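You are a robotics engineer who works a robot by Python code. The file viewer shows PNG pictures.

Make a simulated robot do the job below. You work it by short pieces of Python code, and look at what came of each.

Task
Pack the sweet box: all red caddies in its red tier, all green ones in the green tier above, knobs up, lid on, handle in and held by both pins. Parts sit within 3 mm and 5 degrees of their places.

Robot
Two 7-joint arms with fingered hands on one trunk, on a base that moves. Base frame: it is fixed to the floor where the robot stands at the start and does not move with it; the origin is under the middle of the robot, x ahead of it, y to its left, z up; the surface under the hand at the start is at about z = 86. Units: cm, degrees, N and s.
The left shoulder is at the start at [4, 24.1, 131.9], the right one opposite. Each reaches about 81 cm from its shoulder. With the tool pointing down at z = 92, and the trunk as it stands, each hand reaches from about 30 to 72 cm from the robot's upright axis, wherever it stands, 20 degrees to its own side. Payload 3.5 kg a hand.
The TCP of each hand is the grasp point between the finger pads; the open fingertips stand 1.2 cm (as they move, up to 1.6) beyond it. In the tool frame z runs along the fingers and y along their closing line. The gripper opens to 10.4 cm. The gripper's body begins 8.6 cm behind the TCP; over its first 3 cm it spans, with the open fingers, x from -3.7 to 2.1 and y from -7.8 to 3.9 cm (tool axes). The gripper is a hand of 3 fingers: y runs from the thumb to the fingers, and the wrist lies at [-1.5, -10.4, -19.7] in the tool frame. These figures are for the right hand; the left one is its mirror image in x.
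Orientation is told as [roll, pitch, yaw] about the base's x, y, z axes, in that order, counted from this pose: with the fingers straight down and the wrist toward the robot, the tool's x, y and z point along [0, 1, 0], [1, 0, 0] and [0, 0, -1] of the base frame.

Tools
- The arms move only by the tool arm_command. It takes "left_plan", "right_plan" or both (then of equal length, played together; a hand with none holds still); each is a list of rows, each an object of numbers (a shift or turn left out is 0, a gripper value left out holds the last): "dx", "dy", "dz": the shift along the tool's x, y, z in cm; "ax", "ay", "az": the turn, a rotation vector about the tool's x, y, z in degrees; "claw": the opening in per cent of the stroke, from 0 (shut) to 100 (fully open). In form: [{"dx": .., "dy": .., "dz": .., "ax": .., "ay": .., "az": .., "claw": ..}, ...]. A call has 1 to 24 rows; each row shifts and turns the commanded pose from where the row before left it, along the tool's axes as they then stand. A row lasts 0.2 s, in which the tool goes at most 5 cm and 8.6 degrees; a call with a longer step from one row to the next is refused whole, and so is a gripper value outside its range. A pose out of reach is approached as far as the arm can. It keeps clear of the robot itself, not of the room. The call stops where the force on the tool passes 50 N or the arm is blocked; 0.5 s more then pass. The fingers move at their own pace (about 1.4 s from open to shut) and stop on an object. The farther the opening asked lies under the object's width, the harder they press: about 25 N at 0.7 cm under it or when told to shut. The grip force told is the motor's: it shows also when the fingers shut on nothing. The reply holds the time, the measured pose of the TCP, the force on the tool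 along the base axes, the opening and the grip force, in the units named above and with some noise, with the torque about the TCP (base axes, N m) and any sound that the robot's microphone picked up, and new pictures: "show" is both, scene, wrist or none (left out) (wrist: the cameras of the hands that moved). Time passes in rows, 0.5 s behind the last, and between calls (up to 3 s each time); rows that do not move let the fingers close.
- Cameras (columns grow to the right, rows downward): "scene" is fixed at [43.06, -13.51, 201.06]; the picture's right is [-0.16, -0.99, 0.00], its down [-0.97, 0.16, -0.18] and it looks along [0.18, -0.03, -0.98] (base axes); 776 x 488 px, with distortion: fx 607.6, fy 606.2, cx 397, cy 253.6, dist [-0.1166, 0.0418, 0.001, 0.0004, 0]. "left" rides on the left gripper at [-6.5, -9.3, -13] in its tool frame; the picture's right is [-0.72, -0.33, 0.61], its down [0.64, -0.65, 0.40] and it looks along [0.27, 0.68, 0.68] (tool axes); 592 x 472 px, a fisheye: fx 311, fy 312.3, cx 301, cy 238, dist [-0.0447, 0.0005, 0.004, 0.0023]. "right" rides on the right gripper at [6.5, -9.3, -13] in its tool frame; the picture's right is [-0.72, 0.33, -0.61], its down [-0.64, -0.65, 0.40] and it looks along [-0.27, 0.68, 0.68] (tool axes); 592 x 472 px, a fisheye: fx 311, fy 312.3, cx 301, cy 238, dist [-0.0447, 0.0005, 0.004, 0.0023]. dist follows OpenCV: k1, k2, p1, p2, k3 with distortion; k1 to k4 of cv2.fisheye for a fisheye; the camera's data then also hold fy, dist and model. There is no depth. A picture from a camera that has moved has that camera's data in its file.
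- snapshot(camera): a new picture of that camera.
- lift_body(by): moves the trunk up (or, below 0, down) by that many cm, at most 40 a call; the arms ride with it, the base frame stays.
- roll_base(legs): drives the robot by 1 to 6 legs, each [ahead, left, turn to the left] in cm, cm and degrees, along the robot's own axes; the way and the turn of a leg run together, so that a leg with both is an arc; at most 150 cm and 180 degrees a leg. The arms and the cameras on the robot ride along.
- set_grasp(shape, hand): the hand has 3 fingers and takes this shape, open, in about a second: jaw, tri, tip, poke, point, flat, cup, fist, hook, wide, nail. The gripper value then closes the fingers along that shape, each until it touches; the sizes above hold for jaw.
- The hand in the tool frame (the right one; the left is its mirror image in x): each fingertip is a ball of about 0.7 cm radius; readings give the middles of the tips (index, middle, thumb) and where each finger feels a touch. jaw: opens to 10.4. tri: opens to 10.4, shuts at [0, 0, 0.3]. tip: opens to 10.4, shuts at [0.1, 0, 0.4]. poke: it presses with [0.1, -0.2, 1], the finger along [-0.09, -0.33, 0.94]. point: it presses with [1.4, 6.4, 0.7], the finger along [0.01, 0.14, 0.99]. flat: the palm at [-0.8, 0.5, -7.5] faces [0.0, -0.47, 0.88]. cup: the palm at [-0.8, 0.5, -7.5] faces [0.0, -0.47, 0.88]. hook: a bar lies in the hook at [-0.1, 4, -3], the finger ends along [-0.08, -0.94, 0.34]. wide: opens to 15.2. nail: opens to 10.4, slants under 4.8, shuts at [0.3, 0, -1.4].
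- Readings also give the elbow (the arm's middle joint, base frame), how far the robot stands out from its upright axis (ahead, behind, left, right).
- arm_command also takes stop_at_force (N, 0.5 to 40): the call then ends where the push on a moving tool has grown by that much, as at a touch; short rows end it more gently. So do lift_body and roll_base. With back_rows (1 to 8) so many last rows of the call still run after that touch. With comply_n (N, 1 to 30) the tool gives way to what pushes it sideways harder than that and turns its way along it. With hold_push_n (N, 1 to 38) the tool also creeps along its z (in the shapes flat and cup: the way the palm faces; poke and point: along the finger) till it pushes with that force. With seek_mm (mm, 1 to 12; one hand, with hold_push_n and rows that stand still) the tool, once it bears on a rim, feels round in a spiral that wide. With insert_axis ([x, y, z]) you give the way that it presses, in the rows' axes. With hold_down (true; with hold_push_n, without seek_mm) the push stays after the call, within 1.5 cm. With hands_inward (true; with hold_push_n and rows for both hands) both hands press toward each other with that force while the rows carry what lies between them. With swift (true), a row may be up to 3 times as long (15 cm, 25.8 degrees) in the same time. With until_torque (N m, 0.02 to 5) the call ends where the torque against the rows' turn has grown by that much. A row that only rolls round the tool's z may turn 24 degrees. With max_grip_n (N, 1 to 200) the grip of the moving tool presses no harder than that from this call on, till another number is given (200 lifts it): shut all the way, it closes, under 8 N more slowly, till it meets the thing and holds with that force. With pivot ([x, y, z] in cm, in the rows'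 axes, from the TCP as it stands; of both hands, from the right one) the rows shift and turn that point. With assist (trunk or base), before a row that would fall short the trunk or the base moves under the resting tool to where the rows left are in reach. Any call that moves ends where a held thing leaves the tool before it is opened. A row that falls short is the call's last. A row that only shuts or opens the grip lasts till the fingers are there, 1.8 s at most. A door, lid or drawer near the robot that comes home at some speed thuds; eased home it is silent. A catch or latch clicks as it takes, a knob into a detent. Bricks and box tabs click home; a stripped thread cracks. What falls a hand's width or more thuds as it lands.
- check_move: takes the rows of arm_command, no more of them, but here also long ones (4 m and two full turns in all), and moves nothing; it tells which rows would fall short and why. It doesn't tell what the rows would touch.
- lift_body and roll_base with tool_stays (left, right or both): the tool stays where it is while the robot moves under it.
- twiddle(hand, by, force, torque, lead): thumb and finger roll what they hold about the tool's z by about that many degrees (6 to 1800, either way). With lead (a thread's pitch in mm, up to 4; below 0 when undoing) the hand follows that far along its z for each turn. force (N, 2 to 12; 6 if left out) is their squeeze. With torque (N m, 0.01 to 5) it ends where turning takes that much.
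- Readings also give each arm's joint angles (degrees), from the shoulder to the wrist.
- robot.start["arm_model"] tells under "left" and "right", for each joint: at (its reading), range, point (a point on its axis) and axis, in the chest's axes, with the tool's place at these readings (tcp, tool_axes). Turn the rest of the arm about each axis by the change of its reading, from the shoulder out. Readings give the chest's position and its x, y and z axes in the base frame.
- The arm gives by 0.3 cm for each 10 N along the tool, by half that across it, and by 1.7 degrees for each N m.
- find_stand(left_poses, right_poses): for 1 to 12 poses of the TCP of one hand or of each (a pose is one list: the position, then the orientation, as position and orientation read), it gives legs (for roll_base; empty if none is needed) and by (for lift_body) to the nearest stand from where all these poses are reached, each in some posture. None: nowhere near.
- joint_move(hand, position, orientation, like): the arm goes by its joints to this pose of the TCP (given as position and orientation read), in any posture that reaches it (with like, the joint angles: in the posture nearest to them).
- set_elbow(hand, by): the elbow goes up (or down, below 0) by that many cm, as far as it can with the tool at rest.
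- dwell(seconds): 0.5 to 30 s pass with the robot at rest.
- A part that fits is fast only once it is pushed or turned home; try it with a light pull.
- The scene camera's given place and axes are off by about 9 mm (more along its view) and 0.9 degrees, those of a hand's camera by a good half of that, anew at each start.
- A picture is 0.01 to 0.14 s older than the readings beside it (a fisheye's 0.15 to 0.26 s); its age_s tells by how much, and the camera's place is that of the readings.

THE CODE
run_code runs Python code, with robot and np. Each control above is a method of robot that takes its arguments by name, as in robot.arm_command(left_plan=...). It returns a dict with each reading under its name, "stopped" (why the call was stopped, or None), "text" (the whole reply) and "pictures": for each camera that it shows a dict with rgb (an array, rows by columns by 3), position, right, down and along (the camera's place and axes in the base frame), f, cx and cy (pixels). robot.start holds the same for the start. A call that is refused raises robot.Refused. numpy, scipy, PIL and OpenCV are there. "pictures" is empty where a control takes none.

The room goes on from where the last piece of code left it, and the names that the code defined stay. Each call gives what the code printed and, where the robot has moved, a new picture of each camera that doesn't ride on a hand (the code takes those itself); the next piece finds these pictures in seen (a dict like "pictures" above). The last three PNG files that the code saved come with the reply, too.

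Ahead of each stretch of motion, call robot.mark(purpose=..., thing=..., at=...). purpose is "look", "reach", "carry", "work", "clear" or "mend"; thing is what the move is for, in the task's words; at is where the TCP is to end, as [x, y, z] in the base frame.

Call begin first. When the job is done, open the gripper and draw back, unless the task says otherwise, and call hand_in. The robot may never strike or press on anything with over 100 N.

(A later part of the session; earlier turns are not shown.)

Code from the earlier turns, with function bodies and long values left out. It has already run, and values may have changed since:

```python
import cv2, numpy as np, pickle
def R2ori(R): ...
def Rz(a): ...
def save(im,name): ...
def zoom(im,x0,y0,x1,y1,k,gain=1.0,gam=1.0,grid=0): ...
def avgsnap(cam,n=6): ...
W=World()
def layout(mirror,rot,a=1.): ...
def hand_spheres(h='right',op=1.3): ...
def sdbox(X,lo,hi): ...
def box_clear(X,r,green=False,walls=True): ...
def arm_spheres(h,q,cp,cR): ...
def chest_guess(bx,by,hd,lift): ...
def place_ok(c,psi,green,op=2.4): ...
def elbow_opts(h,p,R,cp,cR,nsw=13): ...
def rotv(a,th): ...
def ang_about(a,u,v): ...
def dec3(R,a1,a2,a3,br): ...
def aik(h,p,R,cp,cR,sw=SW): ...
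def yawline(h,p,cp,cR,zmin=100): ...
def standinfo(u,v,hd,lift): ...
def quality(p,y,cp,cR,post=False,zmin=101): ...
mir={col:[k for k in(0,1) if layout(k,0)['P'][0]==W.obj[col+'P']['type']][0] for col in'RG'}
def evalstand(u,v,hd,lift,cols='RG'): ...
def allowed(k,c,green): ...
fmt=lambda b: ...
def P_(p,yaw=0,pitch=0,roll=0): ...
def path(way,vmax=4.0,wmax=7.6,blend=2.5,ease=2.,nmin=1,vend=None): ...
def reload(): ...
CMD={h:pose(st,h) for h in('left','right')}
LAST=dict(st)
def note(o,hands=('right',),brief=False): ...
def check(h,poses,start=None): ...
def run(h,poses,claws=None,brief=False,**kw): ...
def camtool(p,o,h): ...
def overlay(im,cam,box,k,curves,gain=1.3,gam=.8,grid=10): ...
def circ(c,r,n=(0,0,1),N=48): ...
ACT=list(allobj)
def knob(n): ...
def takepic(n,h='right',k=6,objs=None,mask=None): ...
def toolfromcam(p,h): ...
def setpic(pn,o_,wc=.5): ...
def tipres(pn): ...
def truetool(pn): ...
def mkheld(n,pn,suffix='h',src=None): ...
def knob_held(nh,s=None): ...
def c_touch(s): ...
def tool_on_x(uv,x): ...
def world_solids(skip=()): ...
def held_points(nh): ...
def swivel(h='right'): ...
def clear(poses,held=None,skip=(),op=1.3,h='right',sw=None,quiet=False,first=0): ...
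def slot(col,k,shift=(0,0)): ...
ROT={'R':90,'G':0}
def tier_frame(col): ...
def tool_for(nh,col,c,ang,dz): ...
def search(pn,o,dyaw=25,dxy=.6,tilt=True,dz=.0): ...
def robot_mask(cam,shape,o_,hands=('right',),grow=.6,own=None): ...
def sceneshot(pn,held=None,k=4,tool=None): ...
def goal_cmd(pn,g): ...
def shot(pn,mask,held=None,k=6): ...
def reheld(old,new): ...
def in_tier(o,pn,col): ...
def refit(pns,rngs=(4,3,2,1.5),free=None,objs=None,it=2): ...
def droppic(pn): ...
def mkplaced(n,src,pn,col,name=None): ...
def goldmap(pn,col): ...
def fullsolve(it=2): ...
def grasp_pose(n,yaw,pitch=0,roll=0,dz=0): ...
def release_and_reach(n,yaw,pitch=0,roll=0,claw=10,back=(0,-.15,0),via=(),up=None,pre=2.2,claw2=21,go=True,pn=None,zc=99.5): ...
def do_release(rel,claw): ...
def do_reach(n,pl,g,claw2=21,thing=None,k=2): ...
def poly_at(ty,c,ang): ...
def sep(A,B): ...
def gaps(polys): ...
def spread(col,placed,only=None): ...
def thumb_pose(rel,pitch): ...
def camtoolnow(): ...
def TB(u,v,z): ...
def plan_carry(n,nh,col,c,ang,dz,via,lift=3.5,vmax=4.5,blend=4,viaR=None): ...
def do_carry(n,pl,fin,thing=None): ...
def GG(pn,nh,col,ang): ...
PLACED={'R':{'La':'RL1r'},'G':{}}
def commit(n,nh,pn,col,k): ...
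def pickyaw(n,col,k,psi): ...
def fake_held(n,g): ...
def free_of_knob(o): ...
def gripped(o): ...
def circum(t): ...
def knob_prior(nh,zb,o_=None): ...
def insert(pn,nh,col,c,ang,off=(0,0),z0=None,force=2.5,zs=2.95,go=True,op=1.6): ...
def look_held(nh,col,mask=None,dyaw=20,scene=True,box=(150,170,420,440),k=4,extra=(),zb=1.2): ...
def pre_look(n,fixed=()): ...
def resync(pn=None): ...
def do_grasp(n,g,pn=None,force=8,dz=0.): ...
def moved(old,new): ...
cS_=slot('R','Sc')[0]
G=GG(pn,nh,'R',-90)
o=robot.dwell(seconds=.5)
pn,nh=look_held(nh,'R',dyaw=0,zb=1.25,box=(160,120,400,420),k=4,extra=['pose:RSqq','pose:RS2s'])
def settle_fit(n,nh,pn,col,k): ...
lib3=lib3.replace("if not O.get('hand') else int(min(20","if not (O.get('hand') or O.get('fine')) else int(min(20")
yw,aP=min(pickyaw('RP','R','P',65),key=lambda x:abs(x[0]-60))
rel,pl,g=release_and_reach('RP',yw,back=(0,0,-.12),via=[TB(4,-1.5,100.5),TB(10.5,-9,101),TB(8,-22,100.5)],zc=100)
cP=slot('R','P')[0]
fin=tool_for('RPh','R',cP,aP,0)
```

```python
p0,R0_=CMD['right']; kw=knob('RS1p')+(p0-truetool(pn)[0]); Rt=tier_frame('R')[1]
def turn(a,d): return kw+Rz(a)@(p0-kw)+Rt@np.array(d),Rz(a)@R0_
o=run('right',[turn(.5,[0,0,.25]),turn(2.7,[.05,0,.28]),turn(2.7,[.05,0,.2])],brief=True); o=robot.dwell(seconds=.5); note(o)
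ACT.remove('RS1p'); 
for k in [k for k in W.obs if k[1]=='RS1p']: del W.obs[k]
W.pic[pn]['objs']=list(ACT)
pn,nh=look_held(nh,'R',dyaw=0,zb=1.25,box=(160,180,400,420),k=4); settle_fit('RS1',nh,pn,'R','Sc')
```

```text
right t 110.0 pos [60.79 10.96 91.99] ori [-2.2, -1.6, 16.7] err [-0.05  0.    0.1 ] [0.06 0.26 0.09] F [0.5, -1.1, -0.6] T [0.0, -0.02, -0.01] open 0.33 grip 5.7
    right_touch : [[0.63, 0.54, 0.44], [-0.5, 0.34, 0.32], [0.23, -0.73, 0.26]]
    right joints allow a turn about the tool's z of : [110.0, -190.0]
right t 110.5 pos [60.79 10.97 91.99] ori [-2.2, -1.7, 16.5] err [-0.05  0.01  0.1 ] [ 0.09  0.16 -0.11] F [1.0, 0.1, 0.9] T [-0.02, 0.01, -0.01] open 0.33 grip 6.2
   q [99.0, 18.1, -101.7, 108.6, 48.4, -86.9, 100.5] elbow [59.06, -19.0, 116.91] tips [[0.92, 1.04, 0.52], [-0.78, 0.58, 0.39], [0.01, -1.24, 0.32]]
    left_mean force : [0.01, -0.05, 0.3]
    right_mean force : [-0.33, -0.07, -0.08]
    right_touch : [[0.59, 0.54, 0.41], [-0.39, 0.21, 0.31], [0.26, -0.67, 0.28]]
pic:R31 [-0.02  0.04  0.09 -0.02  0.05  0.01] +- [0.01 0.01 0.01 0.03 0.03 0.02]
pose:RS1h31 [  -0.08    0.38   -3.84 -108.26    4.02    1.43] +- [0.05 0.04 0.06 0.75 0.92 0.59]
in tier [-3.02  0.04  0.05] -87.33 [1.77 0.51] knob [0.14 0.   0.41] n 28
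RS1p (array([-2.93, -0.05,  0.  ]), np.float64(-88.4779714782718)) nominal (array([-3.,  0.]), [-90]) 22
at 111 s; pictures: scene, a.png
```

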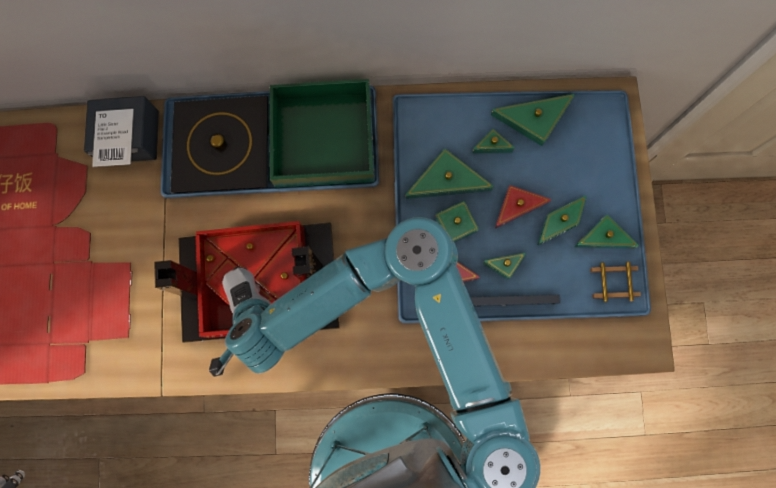

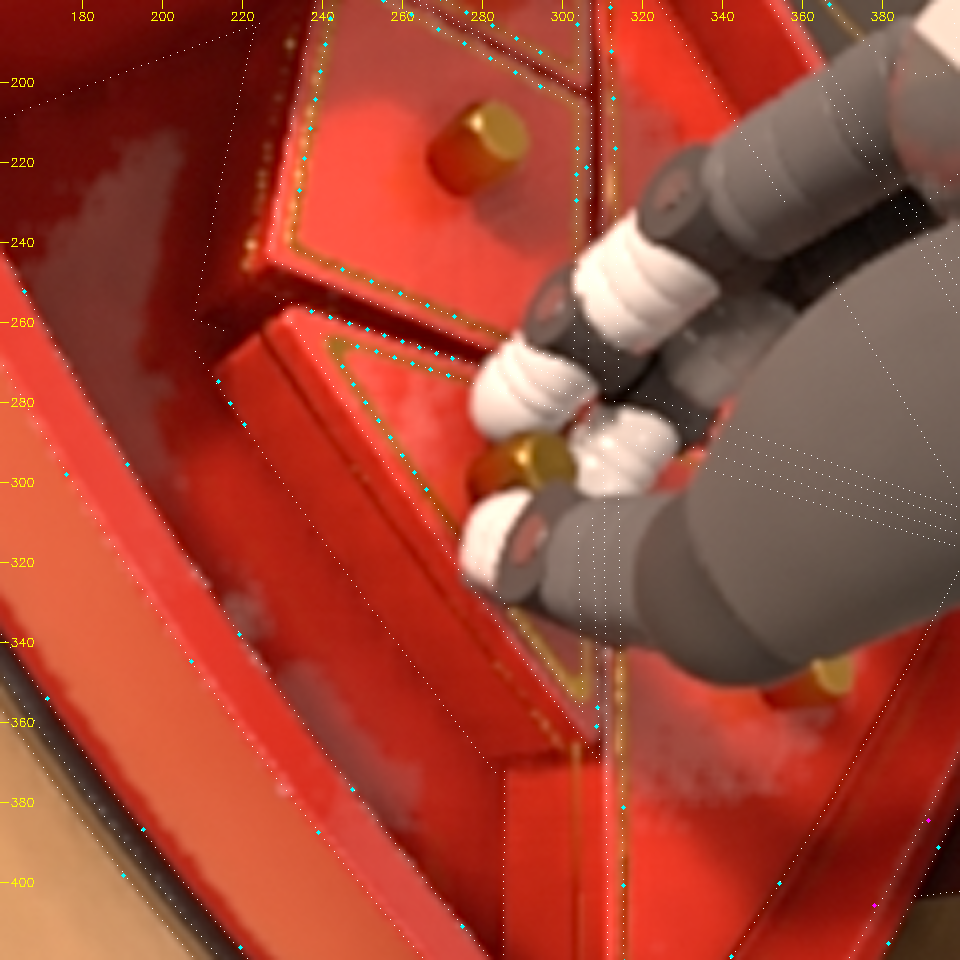

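```python
rel,pl,g=release_and_reach('RP',yw,back=(0,0,-.05),via=[TB(4,-1.5,100.5),TB(10.5,-9,101),TB(8,-22,100.5)],zc=100)
o=do_release(rel,17)
if free_of_knob(o):
    o=do_reach('RP',pl,g); pn=pre_look('RP',['RS1p'])
```

```text
rows 15
clear {'tips': (0.82, 'RP1', 14), 'hand': (2.91, 'box12', 5), 'arm': (9.64, 'box11', 1)} swivel 98.0 min joint margin 14
check: every row is in reach
right t 111.9 pos [60.79 10.97 92.  ] ori [-2.2, -1.6, 16.7] err [-0.05  0.01  0.06] [0.06 0.26 0.09] F [-0.8, 0.4, -0.7] T [0.0, -0.05, 0.0] open 1.66 grip 0.1
   q [99.0, 18.1, -101.7, 108.6, 48.4, -86.9, 100.5] elbow [59.06, -19.0, 116.91] tips [[0.86, 1.59, 0.37], [-0.8, 1.6, 0.39], [0.01, -1.7, 0.35]]
    right joints allow a turn about the tool's z of : [110.0, -190.0]
right t 115.3 pos [ 59.37 -24.23  92.78] ori [0.2, -0.5, 65.7] err [0.3  0.12 0.07] [ 0.54 -0.02  0.1 ] F [-0.2, 0.5, 0.4] T [0.03, 0.02, 0.0] open 1.96 grip 0.1
   q [97.4, 103.0, -99.3, 129.3, 97.7, -46.3, -23.5] elbow [36.18, -53.59, 116.79] tips [[0.93, 1.78, 0.4], [-0.91, 1.81, 0.47], [0.0, -1.9, 0.25]]
    right joints allow a turn about the tool's z of : [40.0, -190.0]
RS1p (array([-2.95, -0.24,  0.  ]), np.float64(-91.37201076476846)) 18
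pic:R32 [ 0.24 -0.17 -0.24 -0.    0.11 -0.  ] +- [0.01 0.01 0.01 0.02 0.03 0.02]
pose:RP [ 59.12 -24.18   0.   -89.45   0.     0.  ] +- [0.   0.01 0.   0.04 0.   0.  ]
at 115 s; pictures: scene, b.png
```

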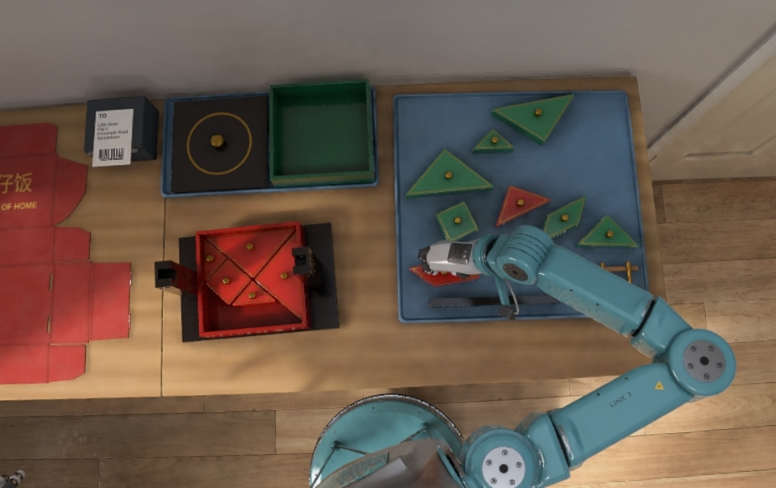

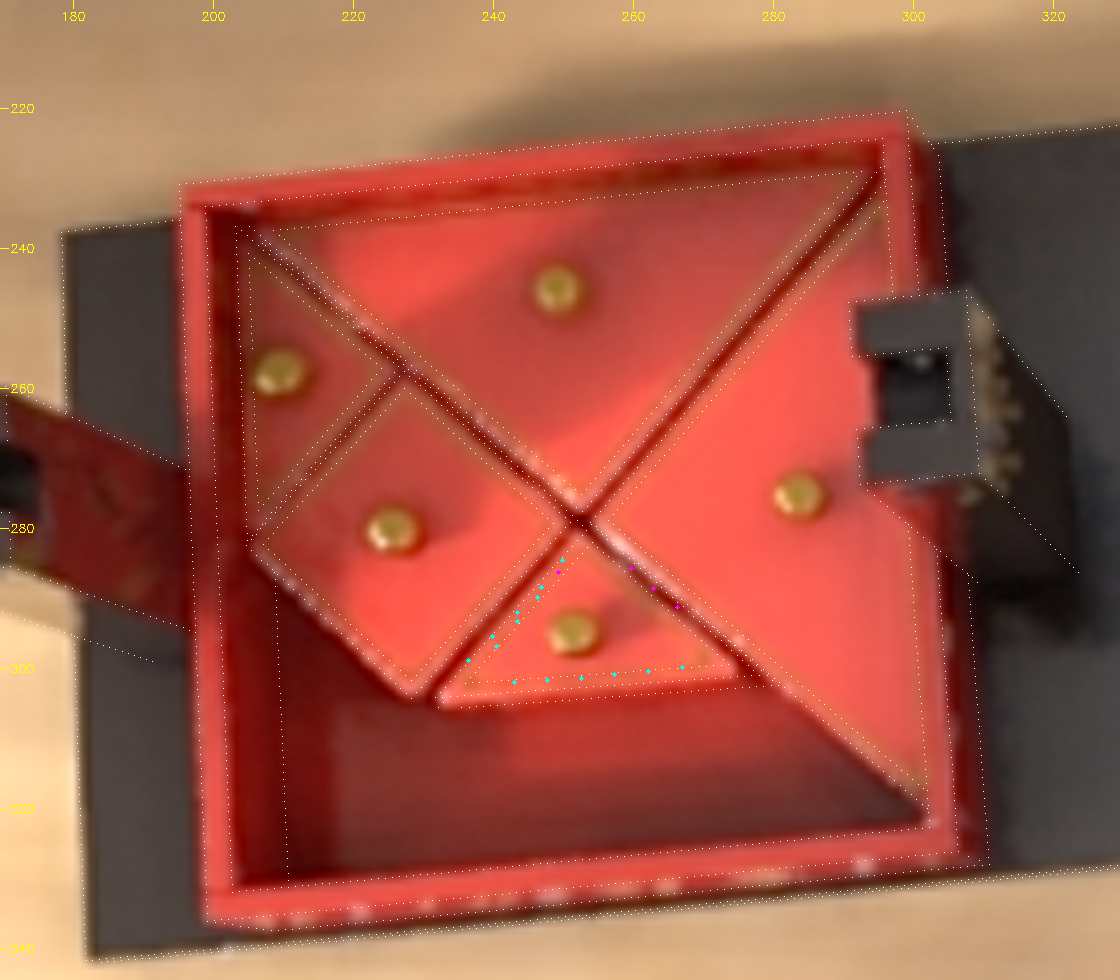

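```python
for k in [k for k in W.obs if k[1]=='RS1p']: del W.obs[k]
W.v['pose:RS1p']=W.m['pose:RS1p'].copy(); print(in_tier('RS1p',pn,'R'))
KN=np.array([.03,.17,1.36])
o=do_grasp('RP',g,pn)
pl,hov=plan_carry('RP','RPh','R',cP+[.2,.5],aP,5.6,[TB(-1,-28,98.5),TB(9,-20,100),TB(10.5,-8,100.5),TB(3,0,100.5),TB(-5,-1,100)],lift=3.5)
pl2,hov=plan_carry('RP','RPh','R',cP+[.2,.5],aP,5.6,[TB(-6,-27,98.5),TB(-10,-17,100),TB(-10,-7,100)],lift=3.5)
```

```text
(array([-3.02,  0.04,  0.  ]), np.float64(-87.32673885272037), array([0., 0.]))
resync [0.25 0.14 0.07]
right t 117.6 pos [ 58.96 -24.52  90.5 ] ori [0.1, 0.1, 65.6] err [-0.11 -0.18 -0.1 ] [-0.05  0.13 -0.  ] F [0.5, -0.1, -0.7] T [0.01, 0.0, 0.03] open 0.51 grip 7.8
   q [94.2, 101.9, -102.7, 128.3, 94.6, -41.3, -24.0] elbow [36.49, -53.37, 117.63] tips [[0.93, 0.86, 0.35], [-0.9, 0.99, 0.39], [-0.01, -1.06, 0.29]]
    left_mean force : [0.04, -0.48, -0.11]
    right_mean force : [-0.03, 0.51, -0.09]
    right_touch : [[0.36, 0.63, 0.45], [-0.57, 0.71, 0.5], [-0.12, -0.5, 0.23]]
    right joints allow a turn about the tool's z of : [40.0, -190.0]
rows 15 hover [57.03  9.62 97.55] [ 0.    0.   60.64]
clear {'tips': (4.0, 'box0', 14), 'hand': (3.28, 'box12', 9), 'held': (0.92, 'box0', 14), 'arm': (10.14, 'box13', 14)} swivel 100.0 min joint margin 13
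check: every row is in reach
rows 12 hover [57.03  9.62 97.55] [ 0.    0.   60.64]
clear {'tips': (4.0, 'box0', 11), 'hand': (4.43, 'box11', 7), 'held': (0.92, 'box0', 11), 'arm': (10.14, 'box13', 11)} swivel 100.0 min joint margin -99
check: right hand would fall short: row 5, 6, 7 (row 5: joint 4 at its end (1 is at the shoulder); short by 0.9 cm and 0.0 degrees; another posture of the arm reaches the last pose; with assist the robot looks for a place from which the rows are in reach)
at 118 s; pictures: scene
```

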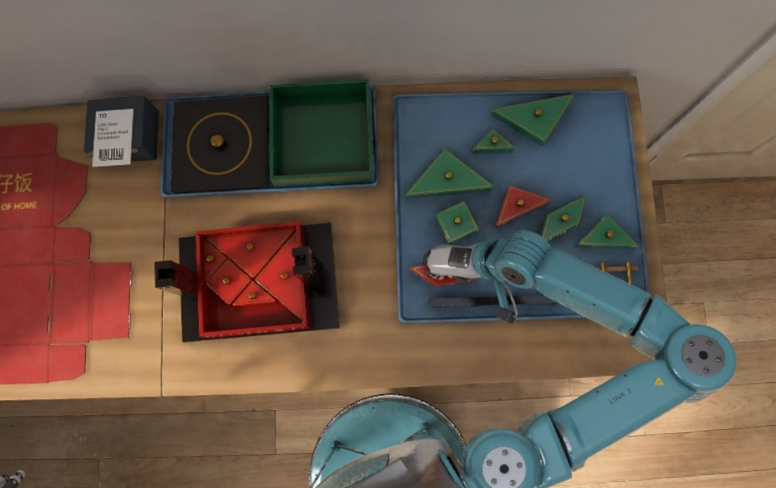

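```python
o=do_carry('RP',pl,fin[0]); pn,nh=look_held('RPh','R',extra=['pose:RS1p'],zb=1.33,box=(130,150,460,472),k=4)
for f in('RS1p',): print(f,in_tier(f,pn,'R'),len(W.obs[(pn,f)]['e']))
```

```text
right t 121.0 pos [57.05  9.52 97.16] ori [0.0, 0.2, 60.5] err [ 0.02 -0.1  -0.39] [-0.17  0.1  -0.14] F [0.7, -0.1, -0.7] T [0.0, 0.0, 0.0] open 0.5 grip 7.9
   q [103.4, 34.4, -96.8, 119.4, 61.7, -60.7, 55.6] elbow [58.63, -27.68, 119.53] tips [[0.93, 0.86, 0.35], [-0.9, 0.99, 0.39], [-0.01, -1.06, 0.29]]
    right_touch : [[0.49, 0.59, 0.35], [-0.51, 0.71, 0.39], [-0.1, -0.45, 0.21]]
    right joints allow a turn about the tool's z of : [160.0, -200.0]
right t 121.5 pos [57.06  9.53 97.17] ori [0.1, 0.3, 60.5] err [ 0.03 -0.09 -0.38] [-0.21  0.23 -0.14] F [0.1, -0.2, -0.2] T [0.01, -0.01, 0.03] open 0.5 grip 8.2
    left_mean force : [-0.02, -0.32, -0.07]
    right_mean force : [-0.27, 0.11, -0.88]
    right_touch : [[0.4, 0.64, 0.43], [-0.51, 0.71, 0.41], [-0.16, -0.42, 0.2]]
search (np.float64(2.73), array([ 0.06, -0.15,  0.03, -0.77,  0.57,  3.89]))
pic:R33 [-0.07 -0.07  0.2  -0.08  0.1   0.03] +- [0.02 0.02 0.01 0.04 0.04 0.03]
pose:RPh33 [   0.21   -0.13   -3.92 -154.21    0.8     0.31] +- [0.02 0.01 0.04 0.15 0.22 0.29]
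in tier [-6.42 -1.91  5.22] -89.34 [-0.16  1.1 ] knob [-0.18  0.23  0.48] n 74
RS1p (array([-3.02,  0.04,  0.  ]), np.float64(-87.32673885272037), array([0., 0.])) 0
at 121 s; pictures: scene, a.png
```

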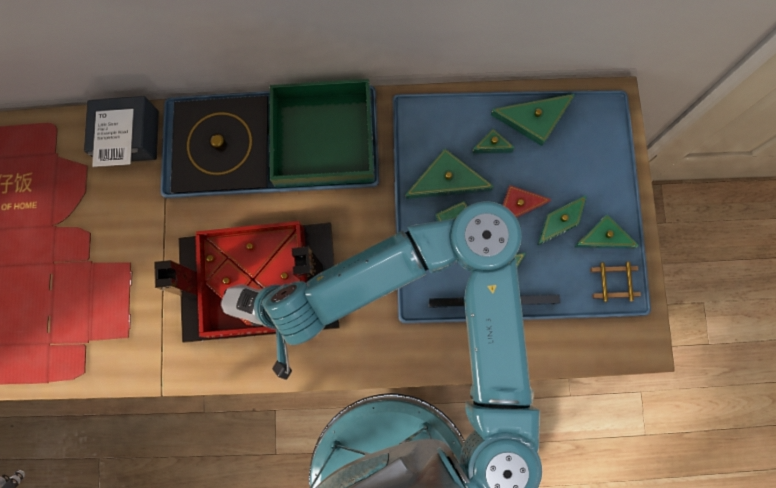

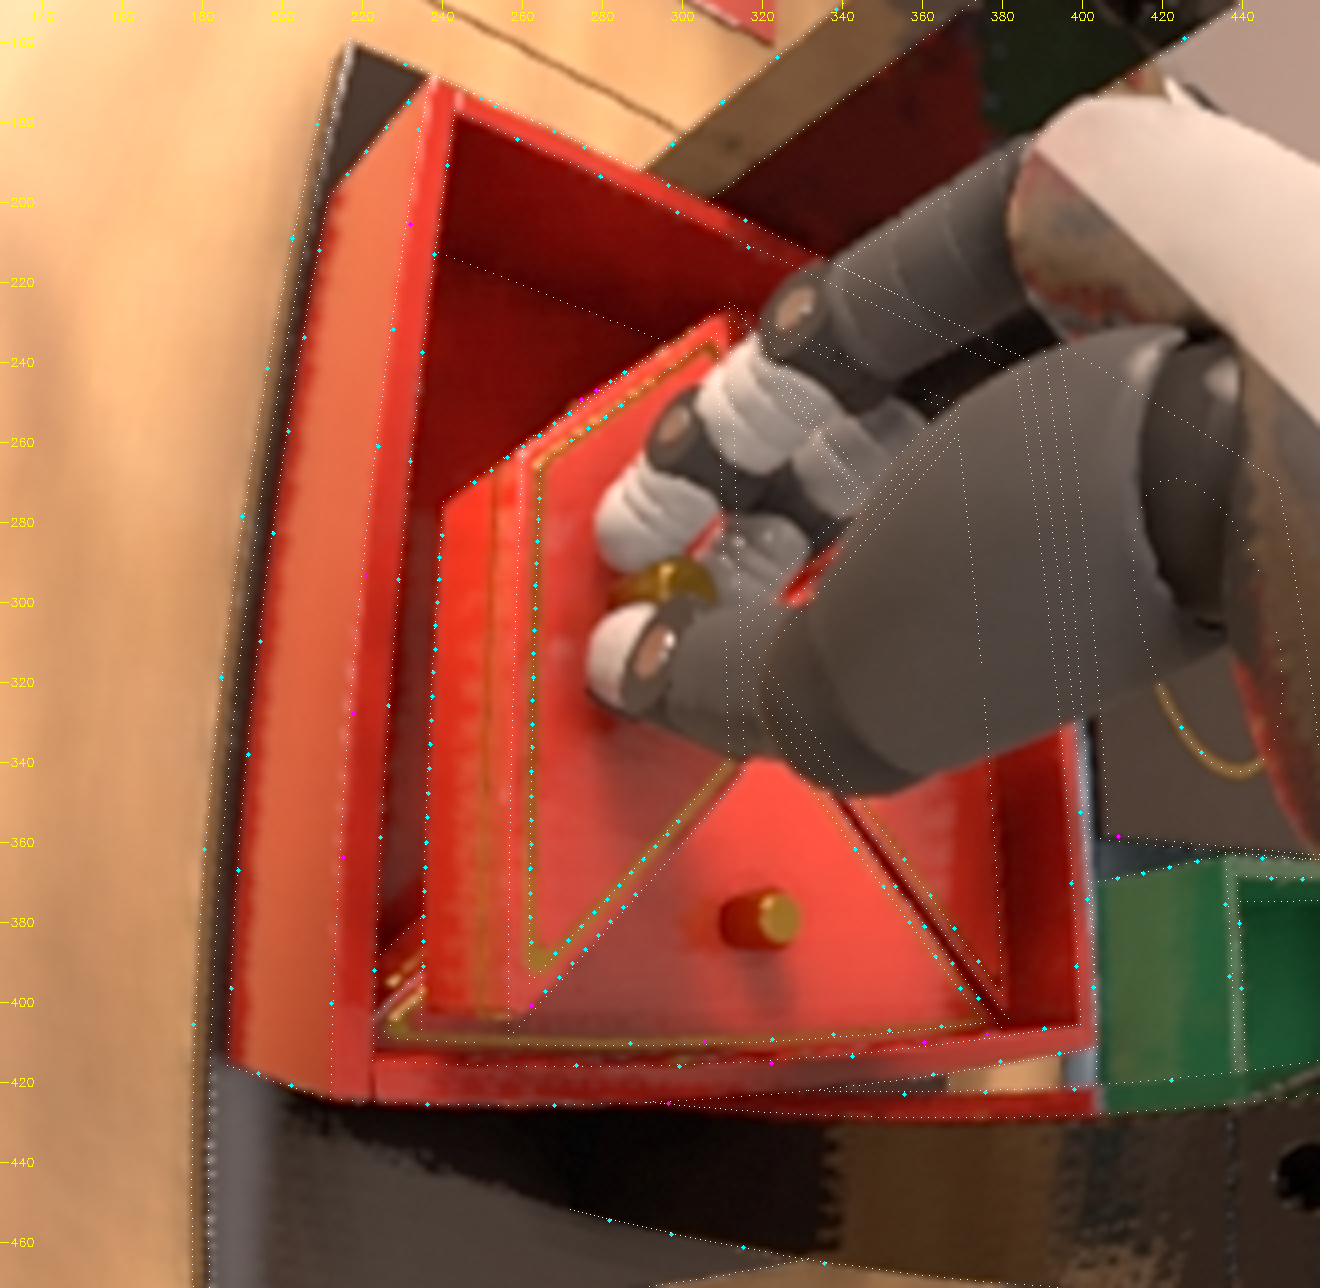

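```python
lib3=lib3.replace("r=SIG[sig](prof,ss,rg,pxcm)","r=SIG[sig+'f' if (sig in('Rg',) and pxcm<8) else sig](prof,ss,rg,pxcm)").replace("'any':anystep}","'any':anystep,'Rgf':mkridge([0,1,-1.],.8)}")
open('lib3.py','w').write(lib3); reload()
refit(['S32'],(1.5,1.0),free=['pose:RS1p'],objs=['RS1p']); print(in_tier('RS1p','S32','R'),W.resid('S32','RS1p').round(1))
for f in('RL1r','RL2p','RSqq','RS2s'):
    W.measure('S32',[f],rng=1.); print(f,W.resid('S32',f).round(1))
save(W.draw('S32',(200,260,300,340),12,1.2,.8),'a.png')
pl_=placed_poses={k:in_tier(v,pn,'R') for k,v in PLACED['R'].items()}
print(spread('R',placed_poses))
```

```text
(array([-3.04,  0.04,  0.  ]), np.float64(-89.93321838519918), array([0., 0.])) [ 2.6  0.7 -0.2 -0.5 -0.4  0.4  0.1  0.1 -0.4 -0.2 -0.1 -0.2  0.   0.2  0.2  0.2 -0.2]
RL1r [ 1.7  1.7 -1.2 -1.  -1.  -0.4 -0.  -0.6 -0.9 -1.  -0.4 -0.4  0.1  0.3  0.5  0.3  0.8 -0.7 -0.5 -0.3 -0.4 -0.8 -0.5 -0.5]
RL2p [ 0.   0.5  0.5  2.1  2.1  1.9  1.6  0.1 -2.5 -2.8 -2.4  1.   0.9  0.8  0.7  0.6  0.7  0.5 -0.1  0.   0.4  0.5  0.5  0.8  0.5]
RSqq [ 1.  -1.6 -2.  -0.9 -0.8 -1.  -1.  -1.2 -1.2 -0.6  0.2  0.3 -0.  -0.2  0.2]
RS2s [-1.3  0.3 -0.1  0.2  0.3 -0.7 -0.7]
({'M': (array([-0.01,  0.01]), np.float64(0.0)), 'P': (array([-0.  , -0.01]), np.float64(0.0))}, {('M', 'near'): np.float64(0.13), ('M', 'left'): np.float64(0.13), ('M', 'Se'): np.float64(0.7), ('M', 'Q'): np.float64(0.13), ('M', 'Sc'): np.float64(0.3), ('P', 'near'): np.float64(0.14), ('P', 'right'): np.float64(0.32), ('P', 'Lb'): np.float64(0.29), ('P', 'Q'): np.float64(0.65), ('P', 'Sc'): np.float64(0.12), ('P', 'M'): np.float64(0.17)})
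at 121 s; pictures: a.png
```

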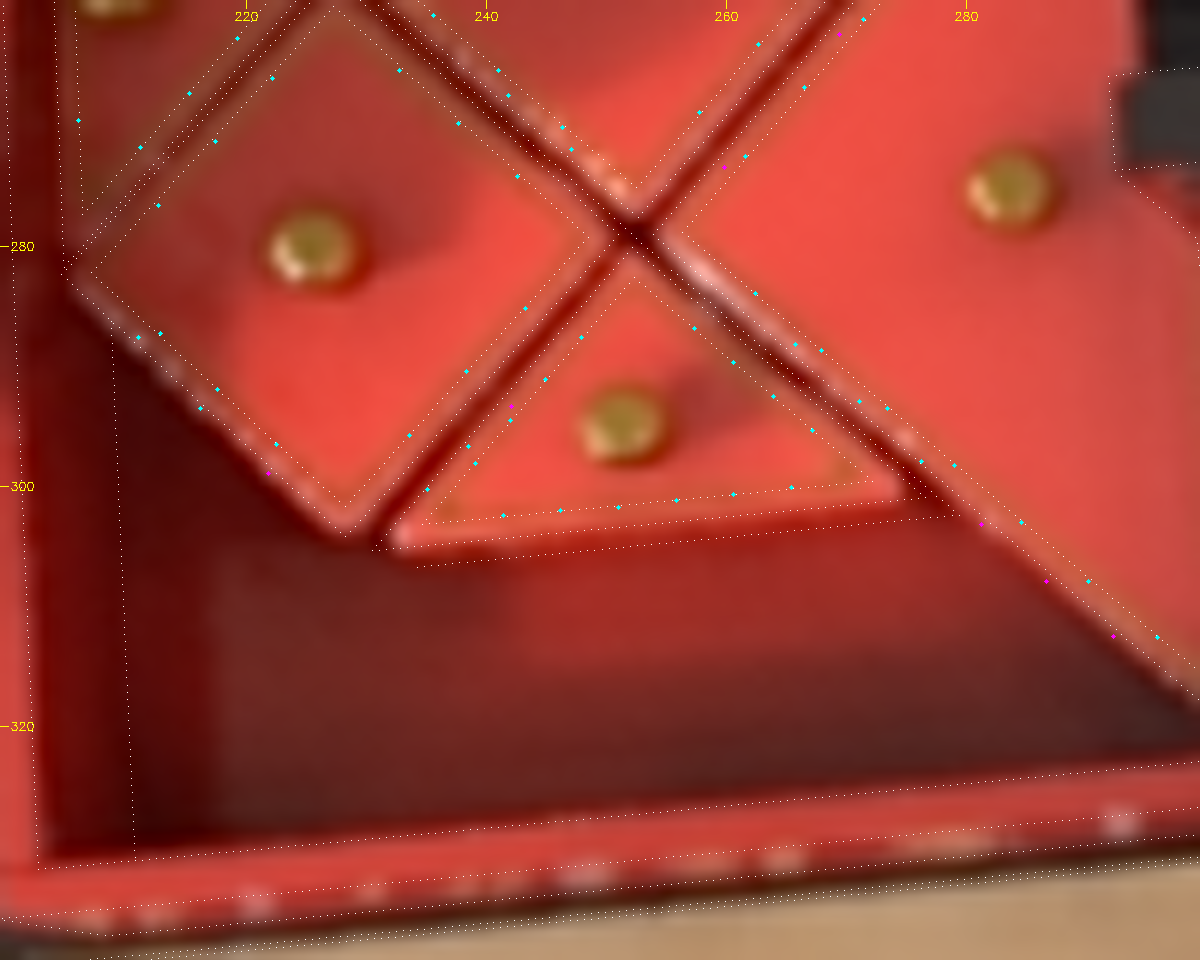

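```python
print(pn,nh,cP,aP,in_tier(nh,pn,'R'))
save(W.draw(pn,(60,120,520,470),2,1.3,.75),'a.png')
p=avgsnap('scene',3); save(zoom(p['rgb'],0,0,776,488,1.6,1.3,.8),'b.png')
pls={k:in_tier(v,pn,'R') for k,v in PLACED['R'].items()}
lay=layout(mir['R'],ROT['R'],W.v['piece'][0])
for k in lay: print(k,lay[k], pls.get(k,[None,None])[:2])
polys={k:poly_at(lay[k][0],t[:2],y) for k,(t,y,_) in pls.items()}; polys['P']=poly_at(lay['P'][0],cP+[0,.2],-90)
print({k:round(v,2) for k,v in gaps(polys).items()})
print(spread('R',pls))
pl=insert(pn,nh,'R',cP,-90,off=(0,.2),go=False)
print(LAST['text'])
```

```text
R33 RPh33 [-6.76 -2.25] -90 (array([-6.42, -1.91,  5.22]), np.float64(-89.34134078068261), array([-0.16,  1.1 ]))
La ('L', array([ 6.01, -0.  ]), [90]) (array([ 6.2 , -0.07,  0.  ]), np.float64(90.0254948667955))
Lb ('L', array([-0.  , -6.01]), [0]) (array([ 0.01, -6.18,  0.  ]), np.float64(-0.0006707453416409992))
M ('M', array([-6.01,  6.01]), [45]) [None, None]
Q ('Q', array([0.  , 4.51]), [-135, -45, 45, 135]) (array([0.17, 4.64, 0.  ]), np.float64(43.57186837272856))
Se ('S', array([4.51, 7.51]), [180]) (array([4.71, 7.56, 0.  ]), np.float64(179.93674938045268))
Sc ('S', array([-3.,  0.]), [-90]) (array([-3.04,  0.04,  0.  ]), np.float64(-89.93321838519918))
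P ('p', array([-6.76, -2.25]), [-90, 90]) [None, None]
{('La', 'far'): np.float64(-0.05), ('La', 'left'): np.float64(0.4), ('La', 'right'): np.float64(0.26), ('Lb', 'far'): np.float64(0.31), ('Lb', 'near'): np.float64(0.34), ('Lb', 'right'): np.float64(-0.03), ('Lb', 'La'): np.float64(0.36), ('Se', 'far'): np.float64(0.13), ('Se', 'left'): np.float64(0.09), ('Se', 'La'): np.float64(0.23), ('Q', 'left'): np.float64(0.05), ('Q', 'La'): np.float64(0.24), ('Q', 'Lb'): np.float64(0.42), ('Q', 'Se'): np.float64(0.06), ('Sc', 'La'): np.float64(0.41), ('Sc', 'Lb'): np.float64(0.35), ('Sc', 'Q'): np.float64(0.3), ('P', 'near'): np.float64(0.14), ('P', 'right'): np.float64(0.53), ('P', 'Lb'): np.float64(0.44), ('P', 'Q'): np.float64(0.5), ('P', 'Sc'): np.float64(0.12)}
({'M': (array([-0.01,  0.01]), np.float64(0.0)), 'P': (array([-0.  , -0.01]), np.float64(0.0))}, {('M', 'near'): np.float64(0.13), ('M', 'left'): np.float64(0.13), ('M', 'Se'): np.float64(0.7), ('M', 'Q'): np.float64(0.13), ('M', 'Sc'): np.float64(0.3), ('P', 'near'): np.float64(0.14), ('P', 'right'): np.float64(0.32), ('P', 'Lb'): np.float64(0.29), ('P', 'Q'): np.float64(0.65), ('P', 'Sc'): np.float64(0.12), ('P', 'M'): np.float64(0.17)})
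rows 21
clear {'tips': (0.12, 'box0', 4), 'hand': (1.28, 'box0', 4), 'arm': (6.39, 'box13', 4)} swivel 96.0 min joint margin 23
clock: 121.5
left_position: [31.73, 44.21, 108.93]
left_orientation: [-0.1, 0.1, 37.0]
left_force: [0.2, 0.2, -0.1]
left_mean force: [-0.02, -0.32, -0.07]
left_ft_torque: [0.0, -0.01, 0.0]
left_opening: 10.36
left_grip_force: 0.1
left_shape: jaw
left_fingertips: [[-0.62, 5.81, 0.27], [1.08, 5.92, 0.52], [0.01, -5.93, 0.21]]
left_joint angles: [65.7, 103.5, -32.2, 141.2, -96.5, 80.0, -121.2]
left_elbow: [-3.91, 46.68, 122.98]
right_position: [57.06, 9.53, 97.17]
right_orientation: [0.1, 0.3, 60.5]
right_force: [0.1, -0.2, -0.2]
right_mean force: [-0.27, 0.11, -0.88]
right_ft_torque: [0.01, -0.01, 0.03]
right_opening: 0.5
right_grip_force: 8.2
right_shape: tri
right_fingertips: [[0.93, 0.86, 0.35], [-0.9, 0.99, 0.39], [-0.01, -1.06, 0.29]]
right_touch: [[0.4, 0.64, 0.43], [-0.51, 0.71, 0.41], [-0.16, -0.42, 0.2]]
right_joint angles: [103.4, 34.4, -96.8, 119.3, 62.0, -60.6, 55.4]
right_elbow: [58.63, -27.68, 119.53]
trunk travel left (down, up): [-27.5, 47.9]
robot x, y, heading: [12.41, -4.66, 22.1]
stands out: [51.4, 24.0, 61.0, 44.9]
chest position: [17.63, -2.54, 118.05]
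chest axes: [[0.9161, 0.3721, -0.1491], [-0.3763, 0.9265, 0.0], [0.1382, 0.0561, 0.9888]]
at 121 s; pictures: a.png, b.png
```

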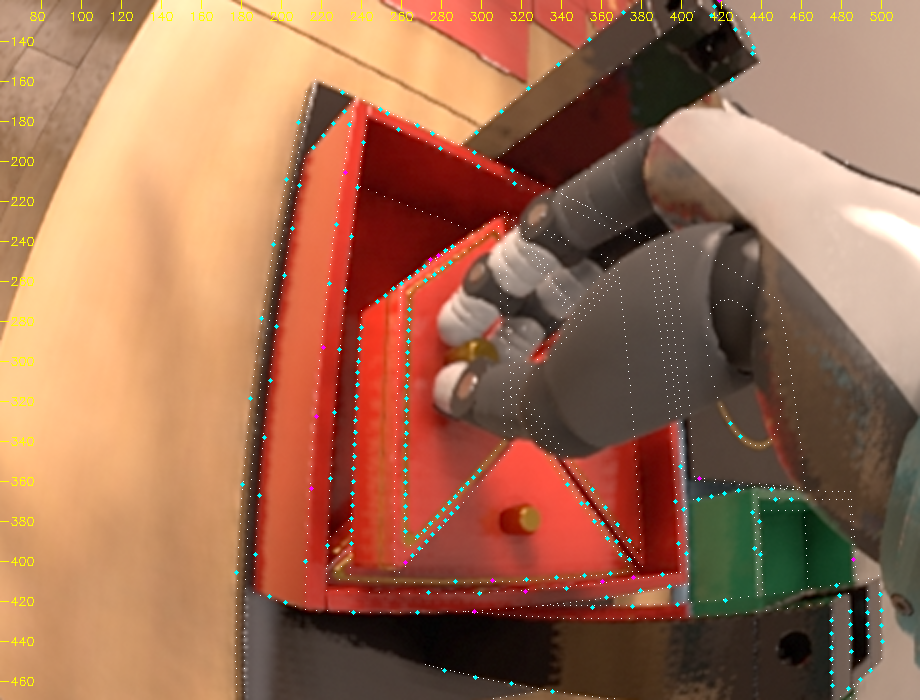

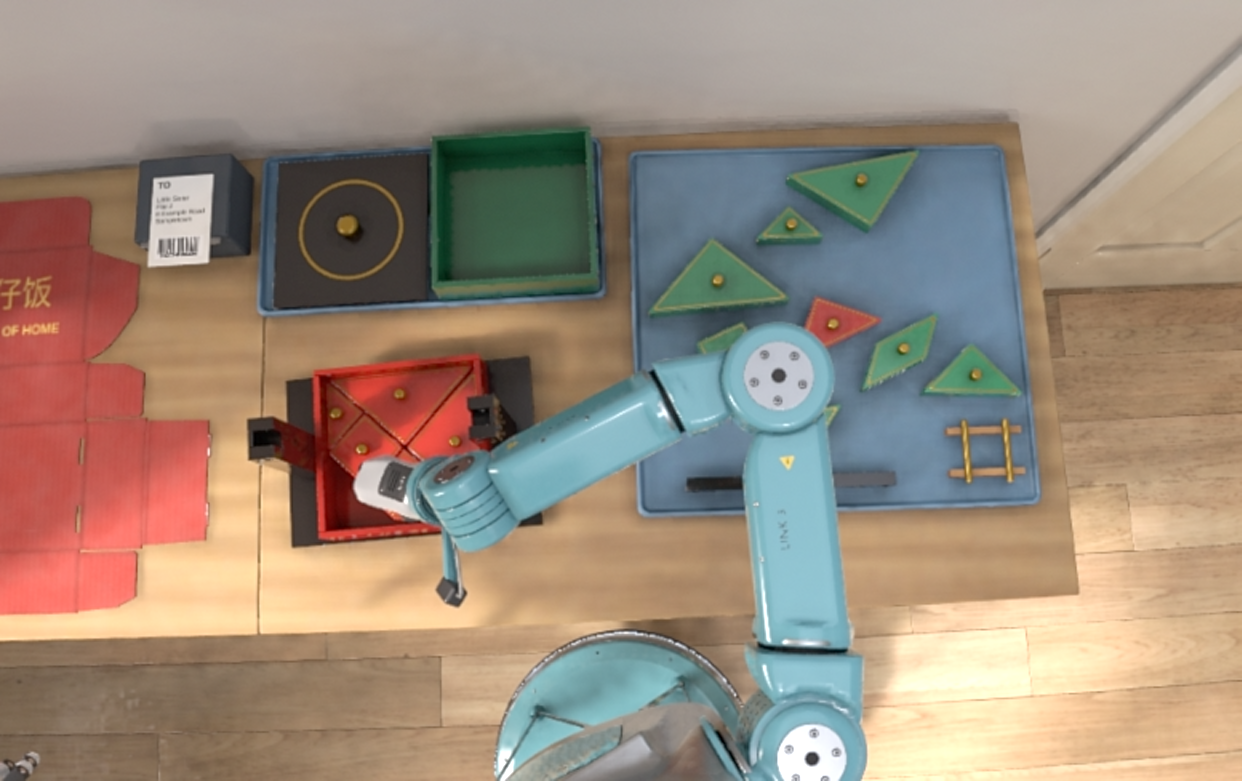

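```python
robot.mark(purpose='carry',thing='red caddy',at=[float(x) for x in tool_for(nh,'R',cP,-90,0)[0]])
o=insert(pn,nh,'R',cP+[-.02,0],-90,off=(0,.2))
pn,nh=look_held(nh,'R',dyaw=0,zb=1.33)
```

```text
rows 21
clear {'tips': (0.1, 'box0', 4), 'hand': (1.28, 'box0', 4), 'arm': (6.4, 'box11', 4)} swivel 96.0 min joint margin 23
right t 124.3 pos [56.71  9.54 94.13] ori [-0.6, -0.1, 59.9] err [0.13 0.23 2.21] [-0.28  0.53 -0.09] F [2.3, 0.7, -0.8] T [0.01, -0.03, 0.0] open 0.5 grip 7.2
   q [99.3, 33.5, -98.6, 120.2, 54.4, -60.8, 59.2] elbow [58.93, -27.43, 117.57] tips [[0.93, 0.86, 0.35], [-0.9, 0.99, 0.39], [-0.01, -0.98, 0.3]]
    right_touch : [[0.37, 0.6, 0.32], [-0.57, 0.7, 0.39], [-0.11, -0.52, 0.22]]
    right joints allow a turn about the tool's z of : [130.0, -200.0]
    stopped in row 12 (right hand) : the force on the tool changed by as much as was asked; the commanded pose now lies on the row's line, as far along as the tool got
   STOPPED: stopped in row 12 (right hand): the force on the tool changed by as much as was asked; the commanded pose now lies on the row's line, as far along as the tool got
right t 124.8 pos [56.71  9.54 94.14] ori [-0.6, -0.1, 59.9] err [0.   0.   0.01] [0. 0. 0.] F [2.0, 0.4, -1.1] T [0.05, -0.08, -0.01] open 0.5 grip 7.8
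    left_mean force : [0.47, -0.32, 0.03]
    right_mean force : [2.29, 0.21, -0.84]
    right_touch : [[0.42, 0.56, 0.48], [-0.52, 0.7, 0.49], [-0.1, -0.5, 0.21]]
pic:R34 [-0.02 -0.06  0.04 -0.06  0.02  0.2 ] +- [0.02 0.03 0.01 0.06 0.05 0.03]
pose:RPh34 [   0.28   -0.33   -3.9  -153.3    -2.11   -0.73] +- [0.09 0.06 0.04 0.44 0.91 1.25]
in tier [-6.69 -1.94  2.14] -89.0 [-0.55 -2.83] knob [-0.2   0.24  0.46] n 51
at 125 s; pictures: scene, a.png
```

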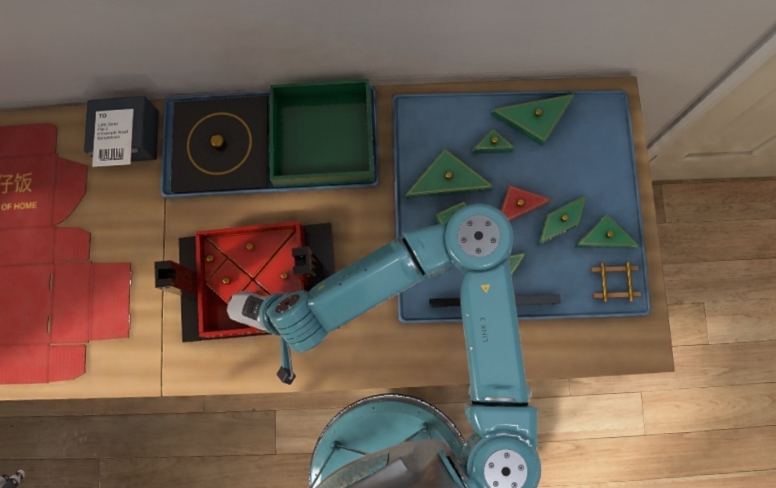

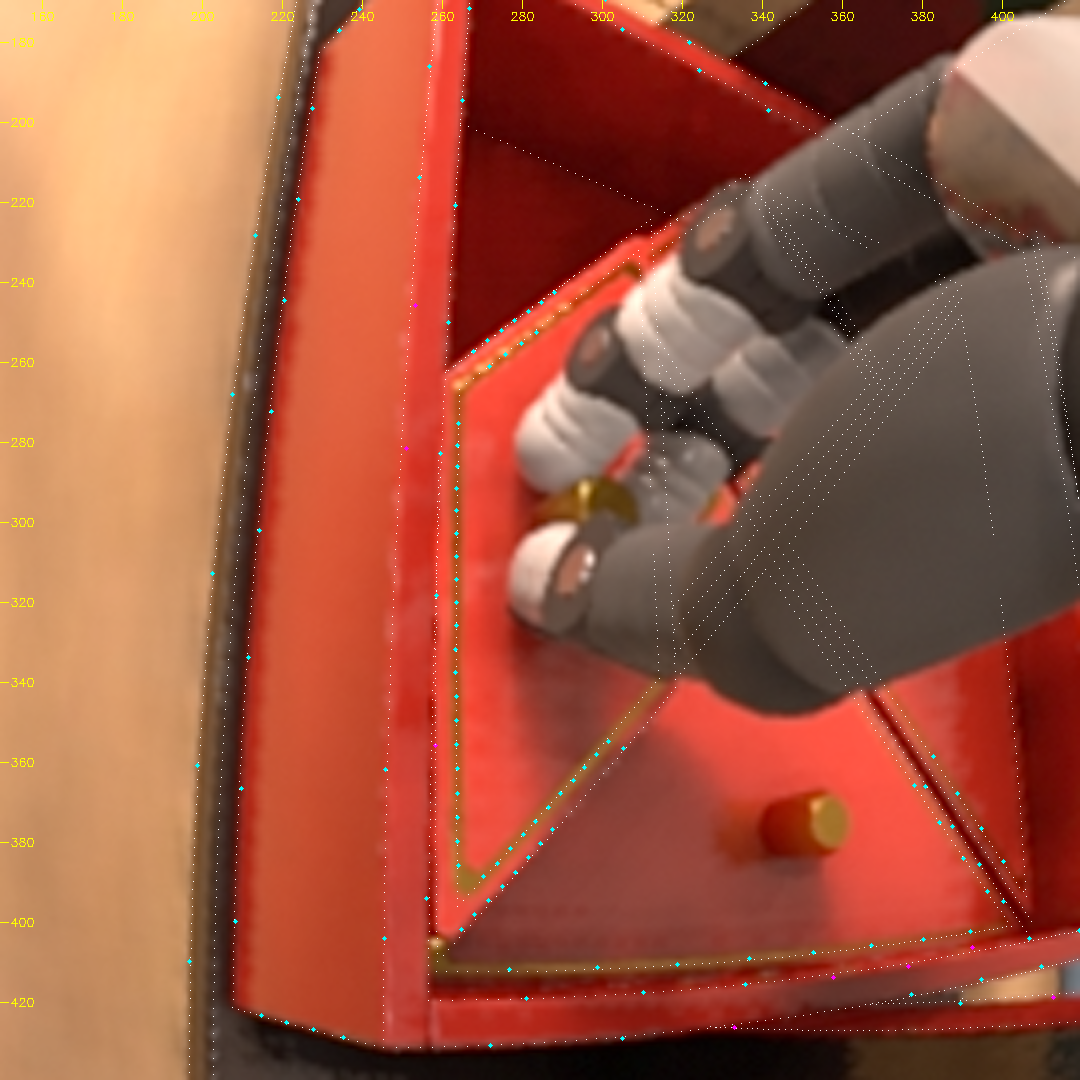

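```python
resync(pn)
t0,Rt=tier_frame('R'); p0,R0_=CMD['right']
offs=[(.09,0,-.2),(.11,-.03,-.6),(.11,-.1,-1.05),(.11,-.18,-1.45),(.11,-.25,-1.8)]+[(.11,-.27,-z) for z in (1.95,2.05,2.15,2.25,2.35,2.45,2.55)]
pl=[(p0+Rt@np.array(d),R0_) for d in offs]
o=run('right',pl,stop_at_force=4); o=robot.dwell(seconds=.5); note(o,brief=True)
pn,nh=look_held(nh,'R',dyaw=0,zb=1.33)
```

```text
resync [-0.15 -0.01 -0.02]
right t 127.8 pos [56.68  9.17 91.9 ] ori [-1.1, -0.2, 60.0] err [ 0.04 -0.08  0.34] [-0.06 -0.44  0.  ] F [0.6, 0.2, 0.8] T [0.03, 0.0, 0.01] open 0.51 grip 8.0
   q [96.2, 33.8, -99.8, 119.8, 50.1, -59.8, 59.8] elbow [58.21, -27.48, 116.03] tips [[0.93, 0.86, 0.35], [-0.9, 0.99, 0.39], [-0.01, -0.98, 0.3]]
    right_touch : [[0.38, 0.6, 0.31], [-0.54, 0.62, 0.43], [-0.1, -0.54, 0.2]]
    right joints allow a turn about the tool's z of : [130.0, -200.0]
    stopped in row 12 (right hand) : the force on the tool changed by as much as was asked; the commanded pose now lies on the row's line, as far along as the tool got
   STOPPED: stopped in row 12 (right hand): the force on the tool changed by as much as was asked; the commanded pose now lies on the row's line, as far along as the tool got
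right t 128.3 pos [56.68  9.17 91.9 ] ori [-1.1, -0.2, 60.0] err [0. 0. 0.] [0. 0. 0.] F [1.3, 0.7, 0.4] T [0.01, 0.02, -0.01] open 0.51 grip 8.0
    left_mean force : [0.36, 0.01, -0.29]
    right_mean force : [-0.15, -0.08, 0.32]
    right_touch : [[0.35, 0.69, 0.44], [-0.53, 0.79, 0.38], [-0.06, -0.52, 0.22]]
pic:R35 [-0.05  0.08  0.05 -0.1  -0.1   0.07] +- [0.02 0.03 0.01 0.06 0.05 0.03]
pose:RPh35 [   0.24   -0.13   -3.83 -153.37    0.07   -0.22] +- [0.12 0.07 0.08 0.46 0.96 1.72]
in tier [-6.69 -2.16 -0.04] -89.11 [-0.07 -1.  ] knob [-0.14  0.22  0.39] n 17
at 128 s; pictures: scene, a.png
```

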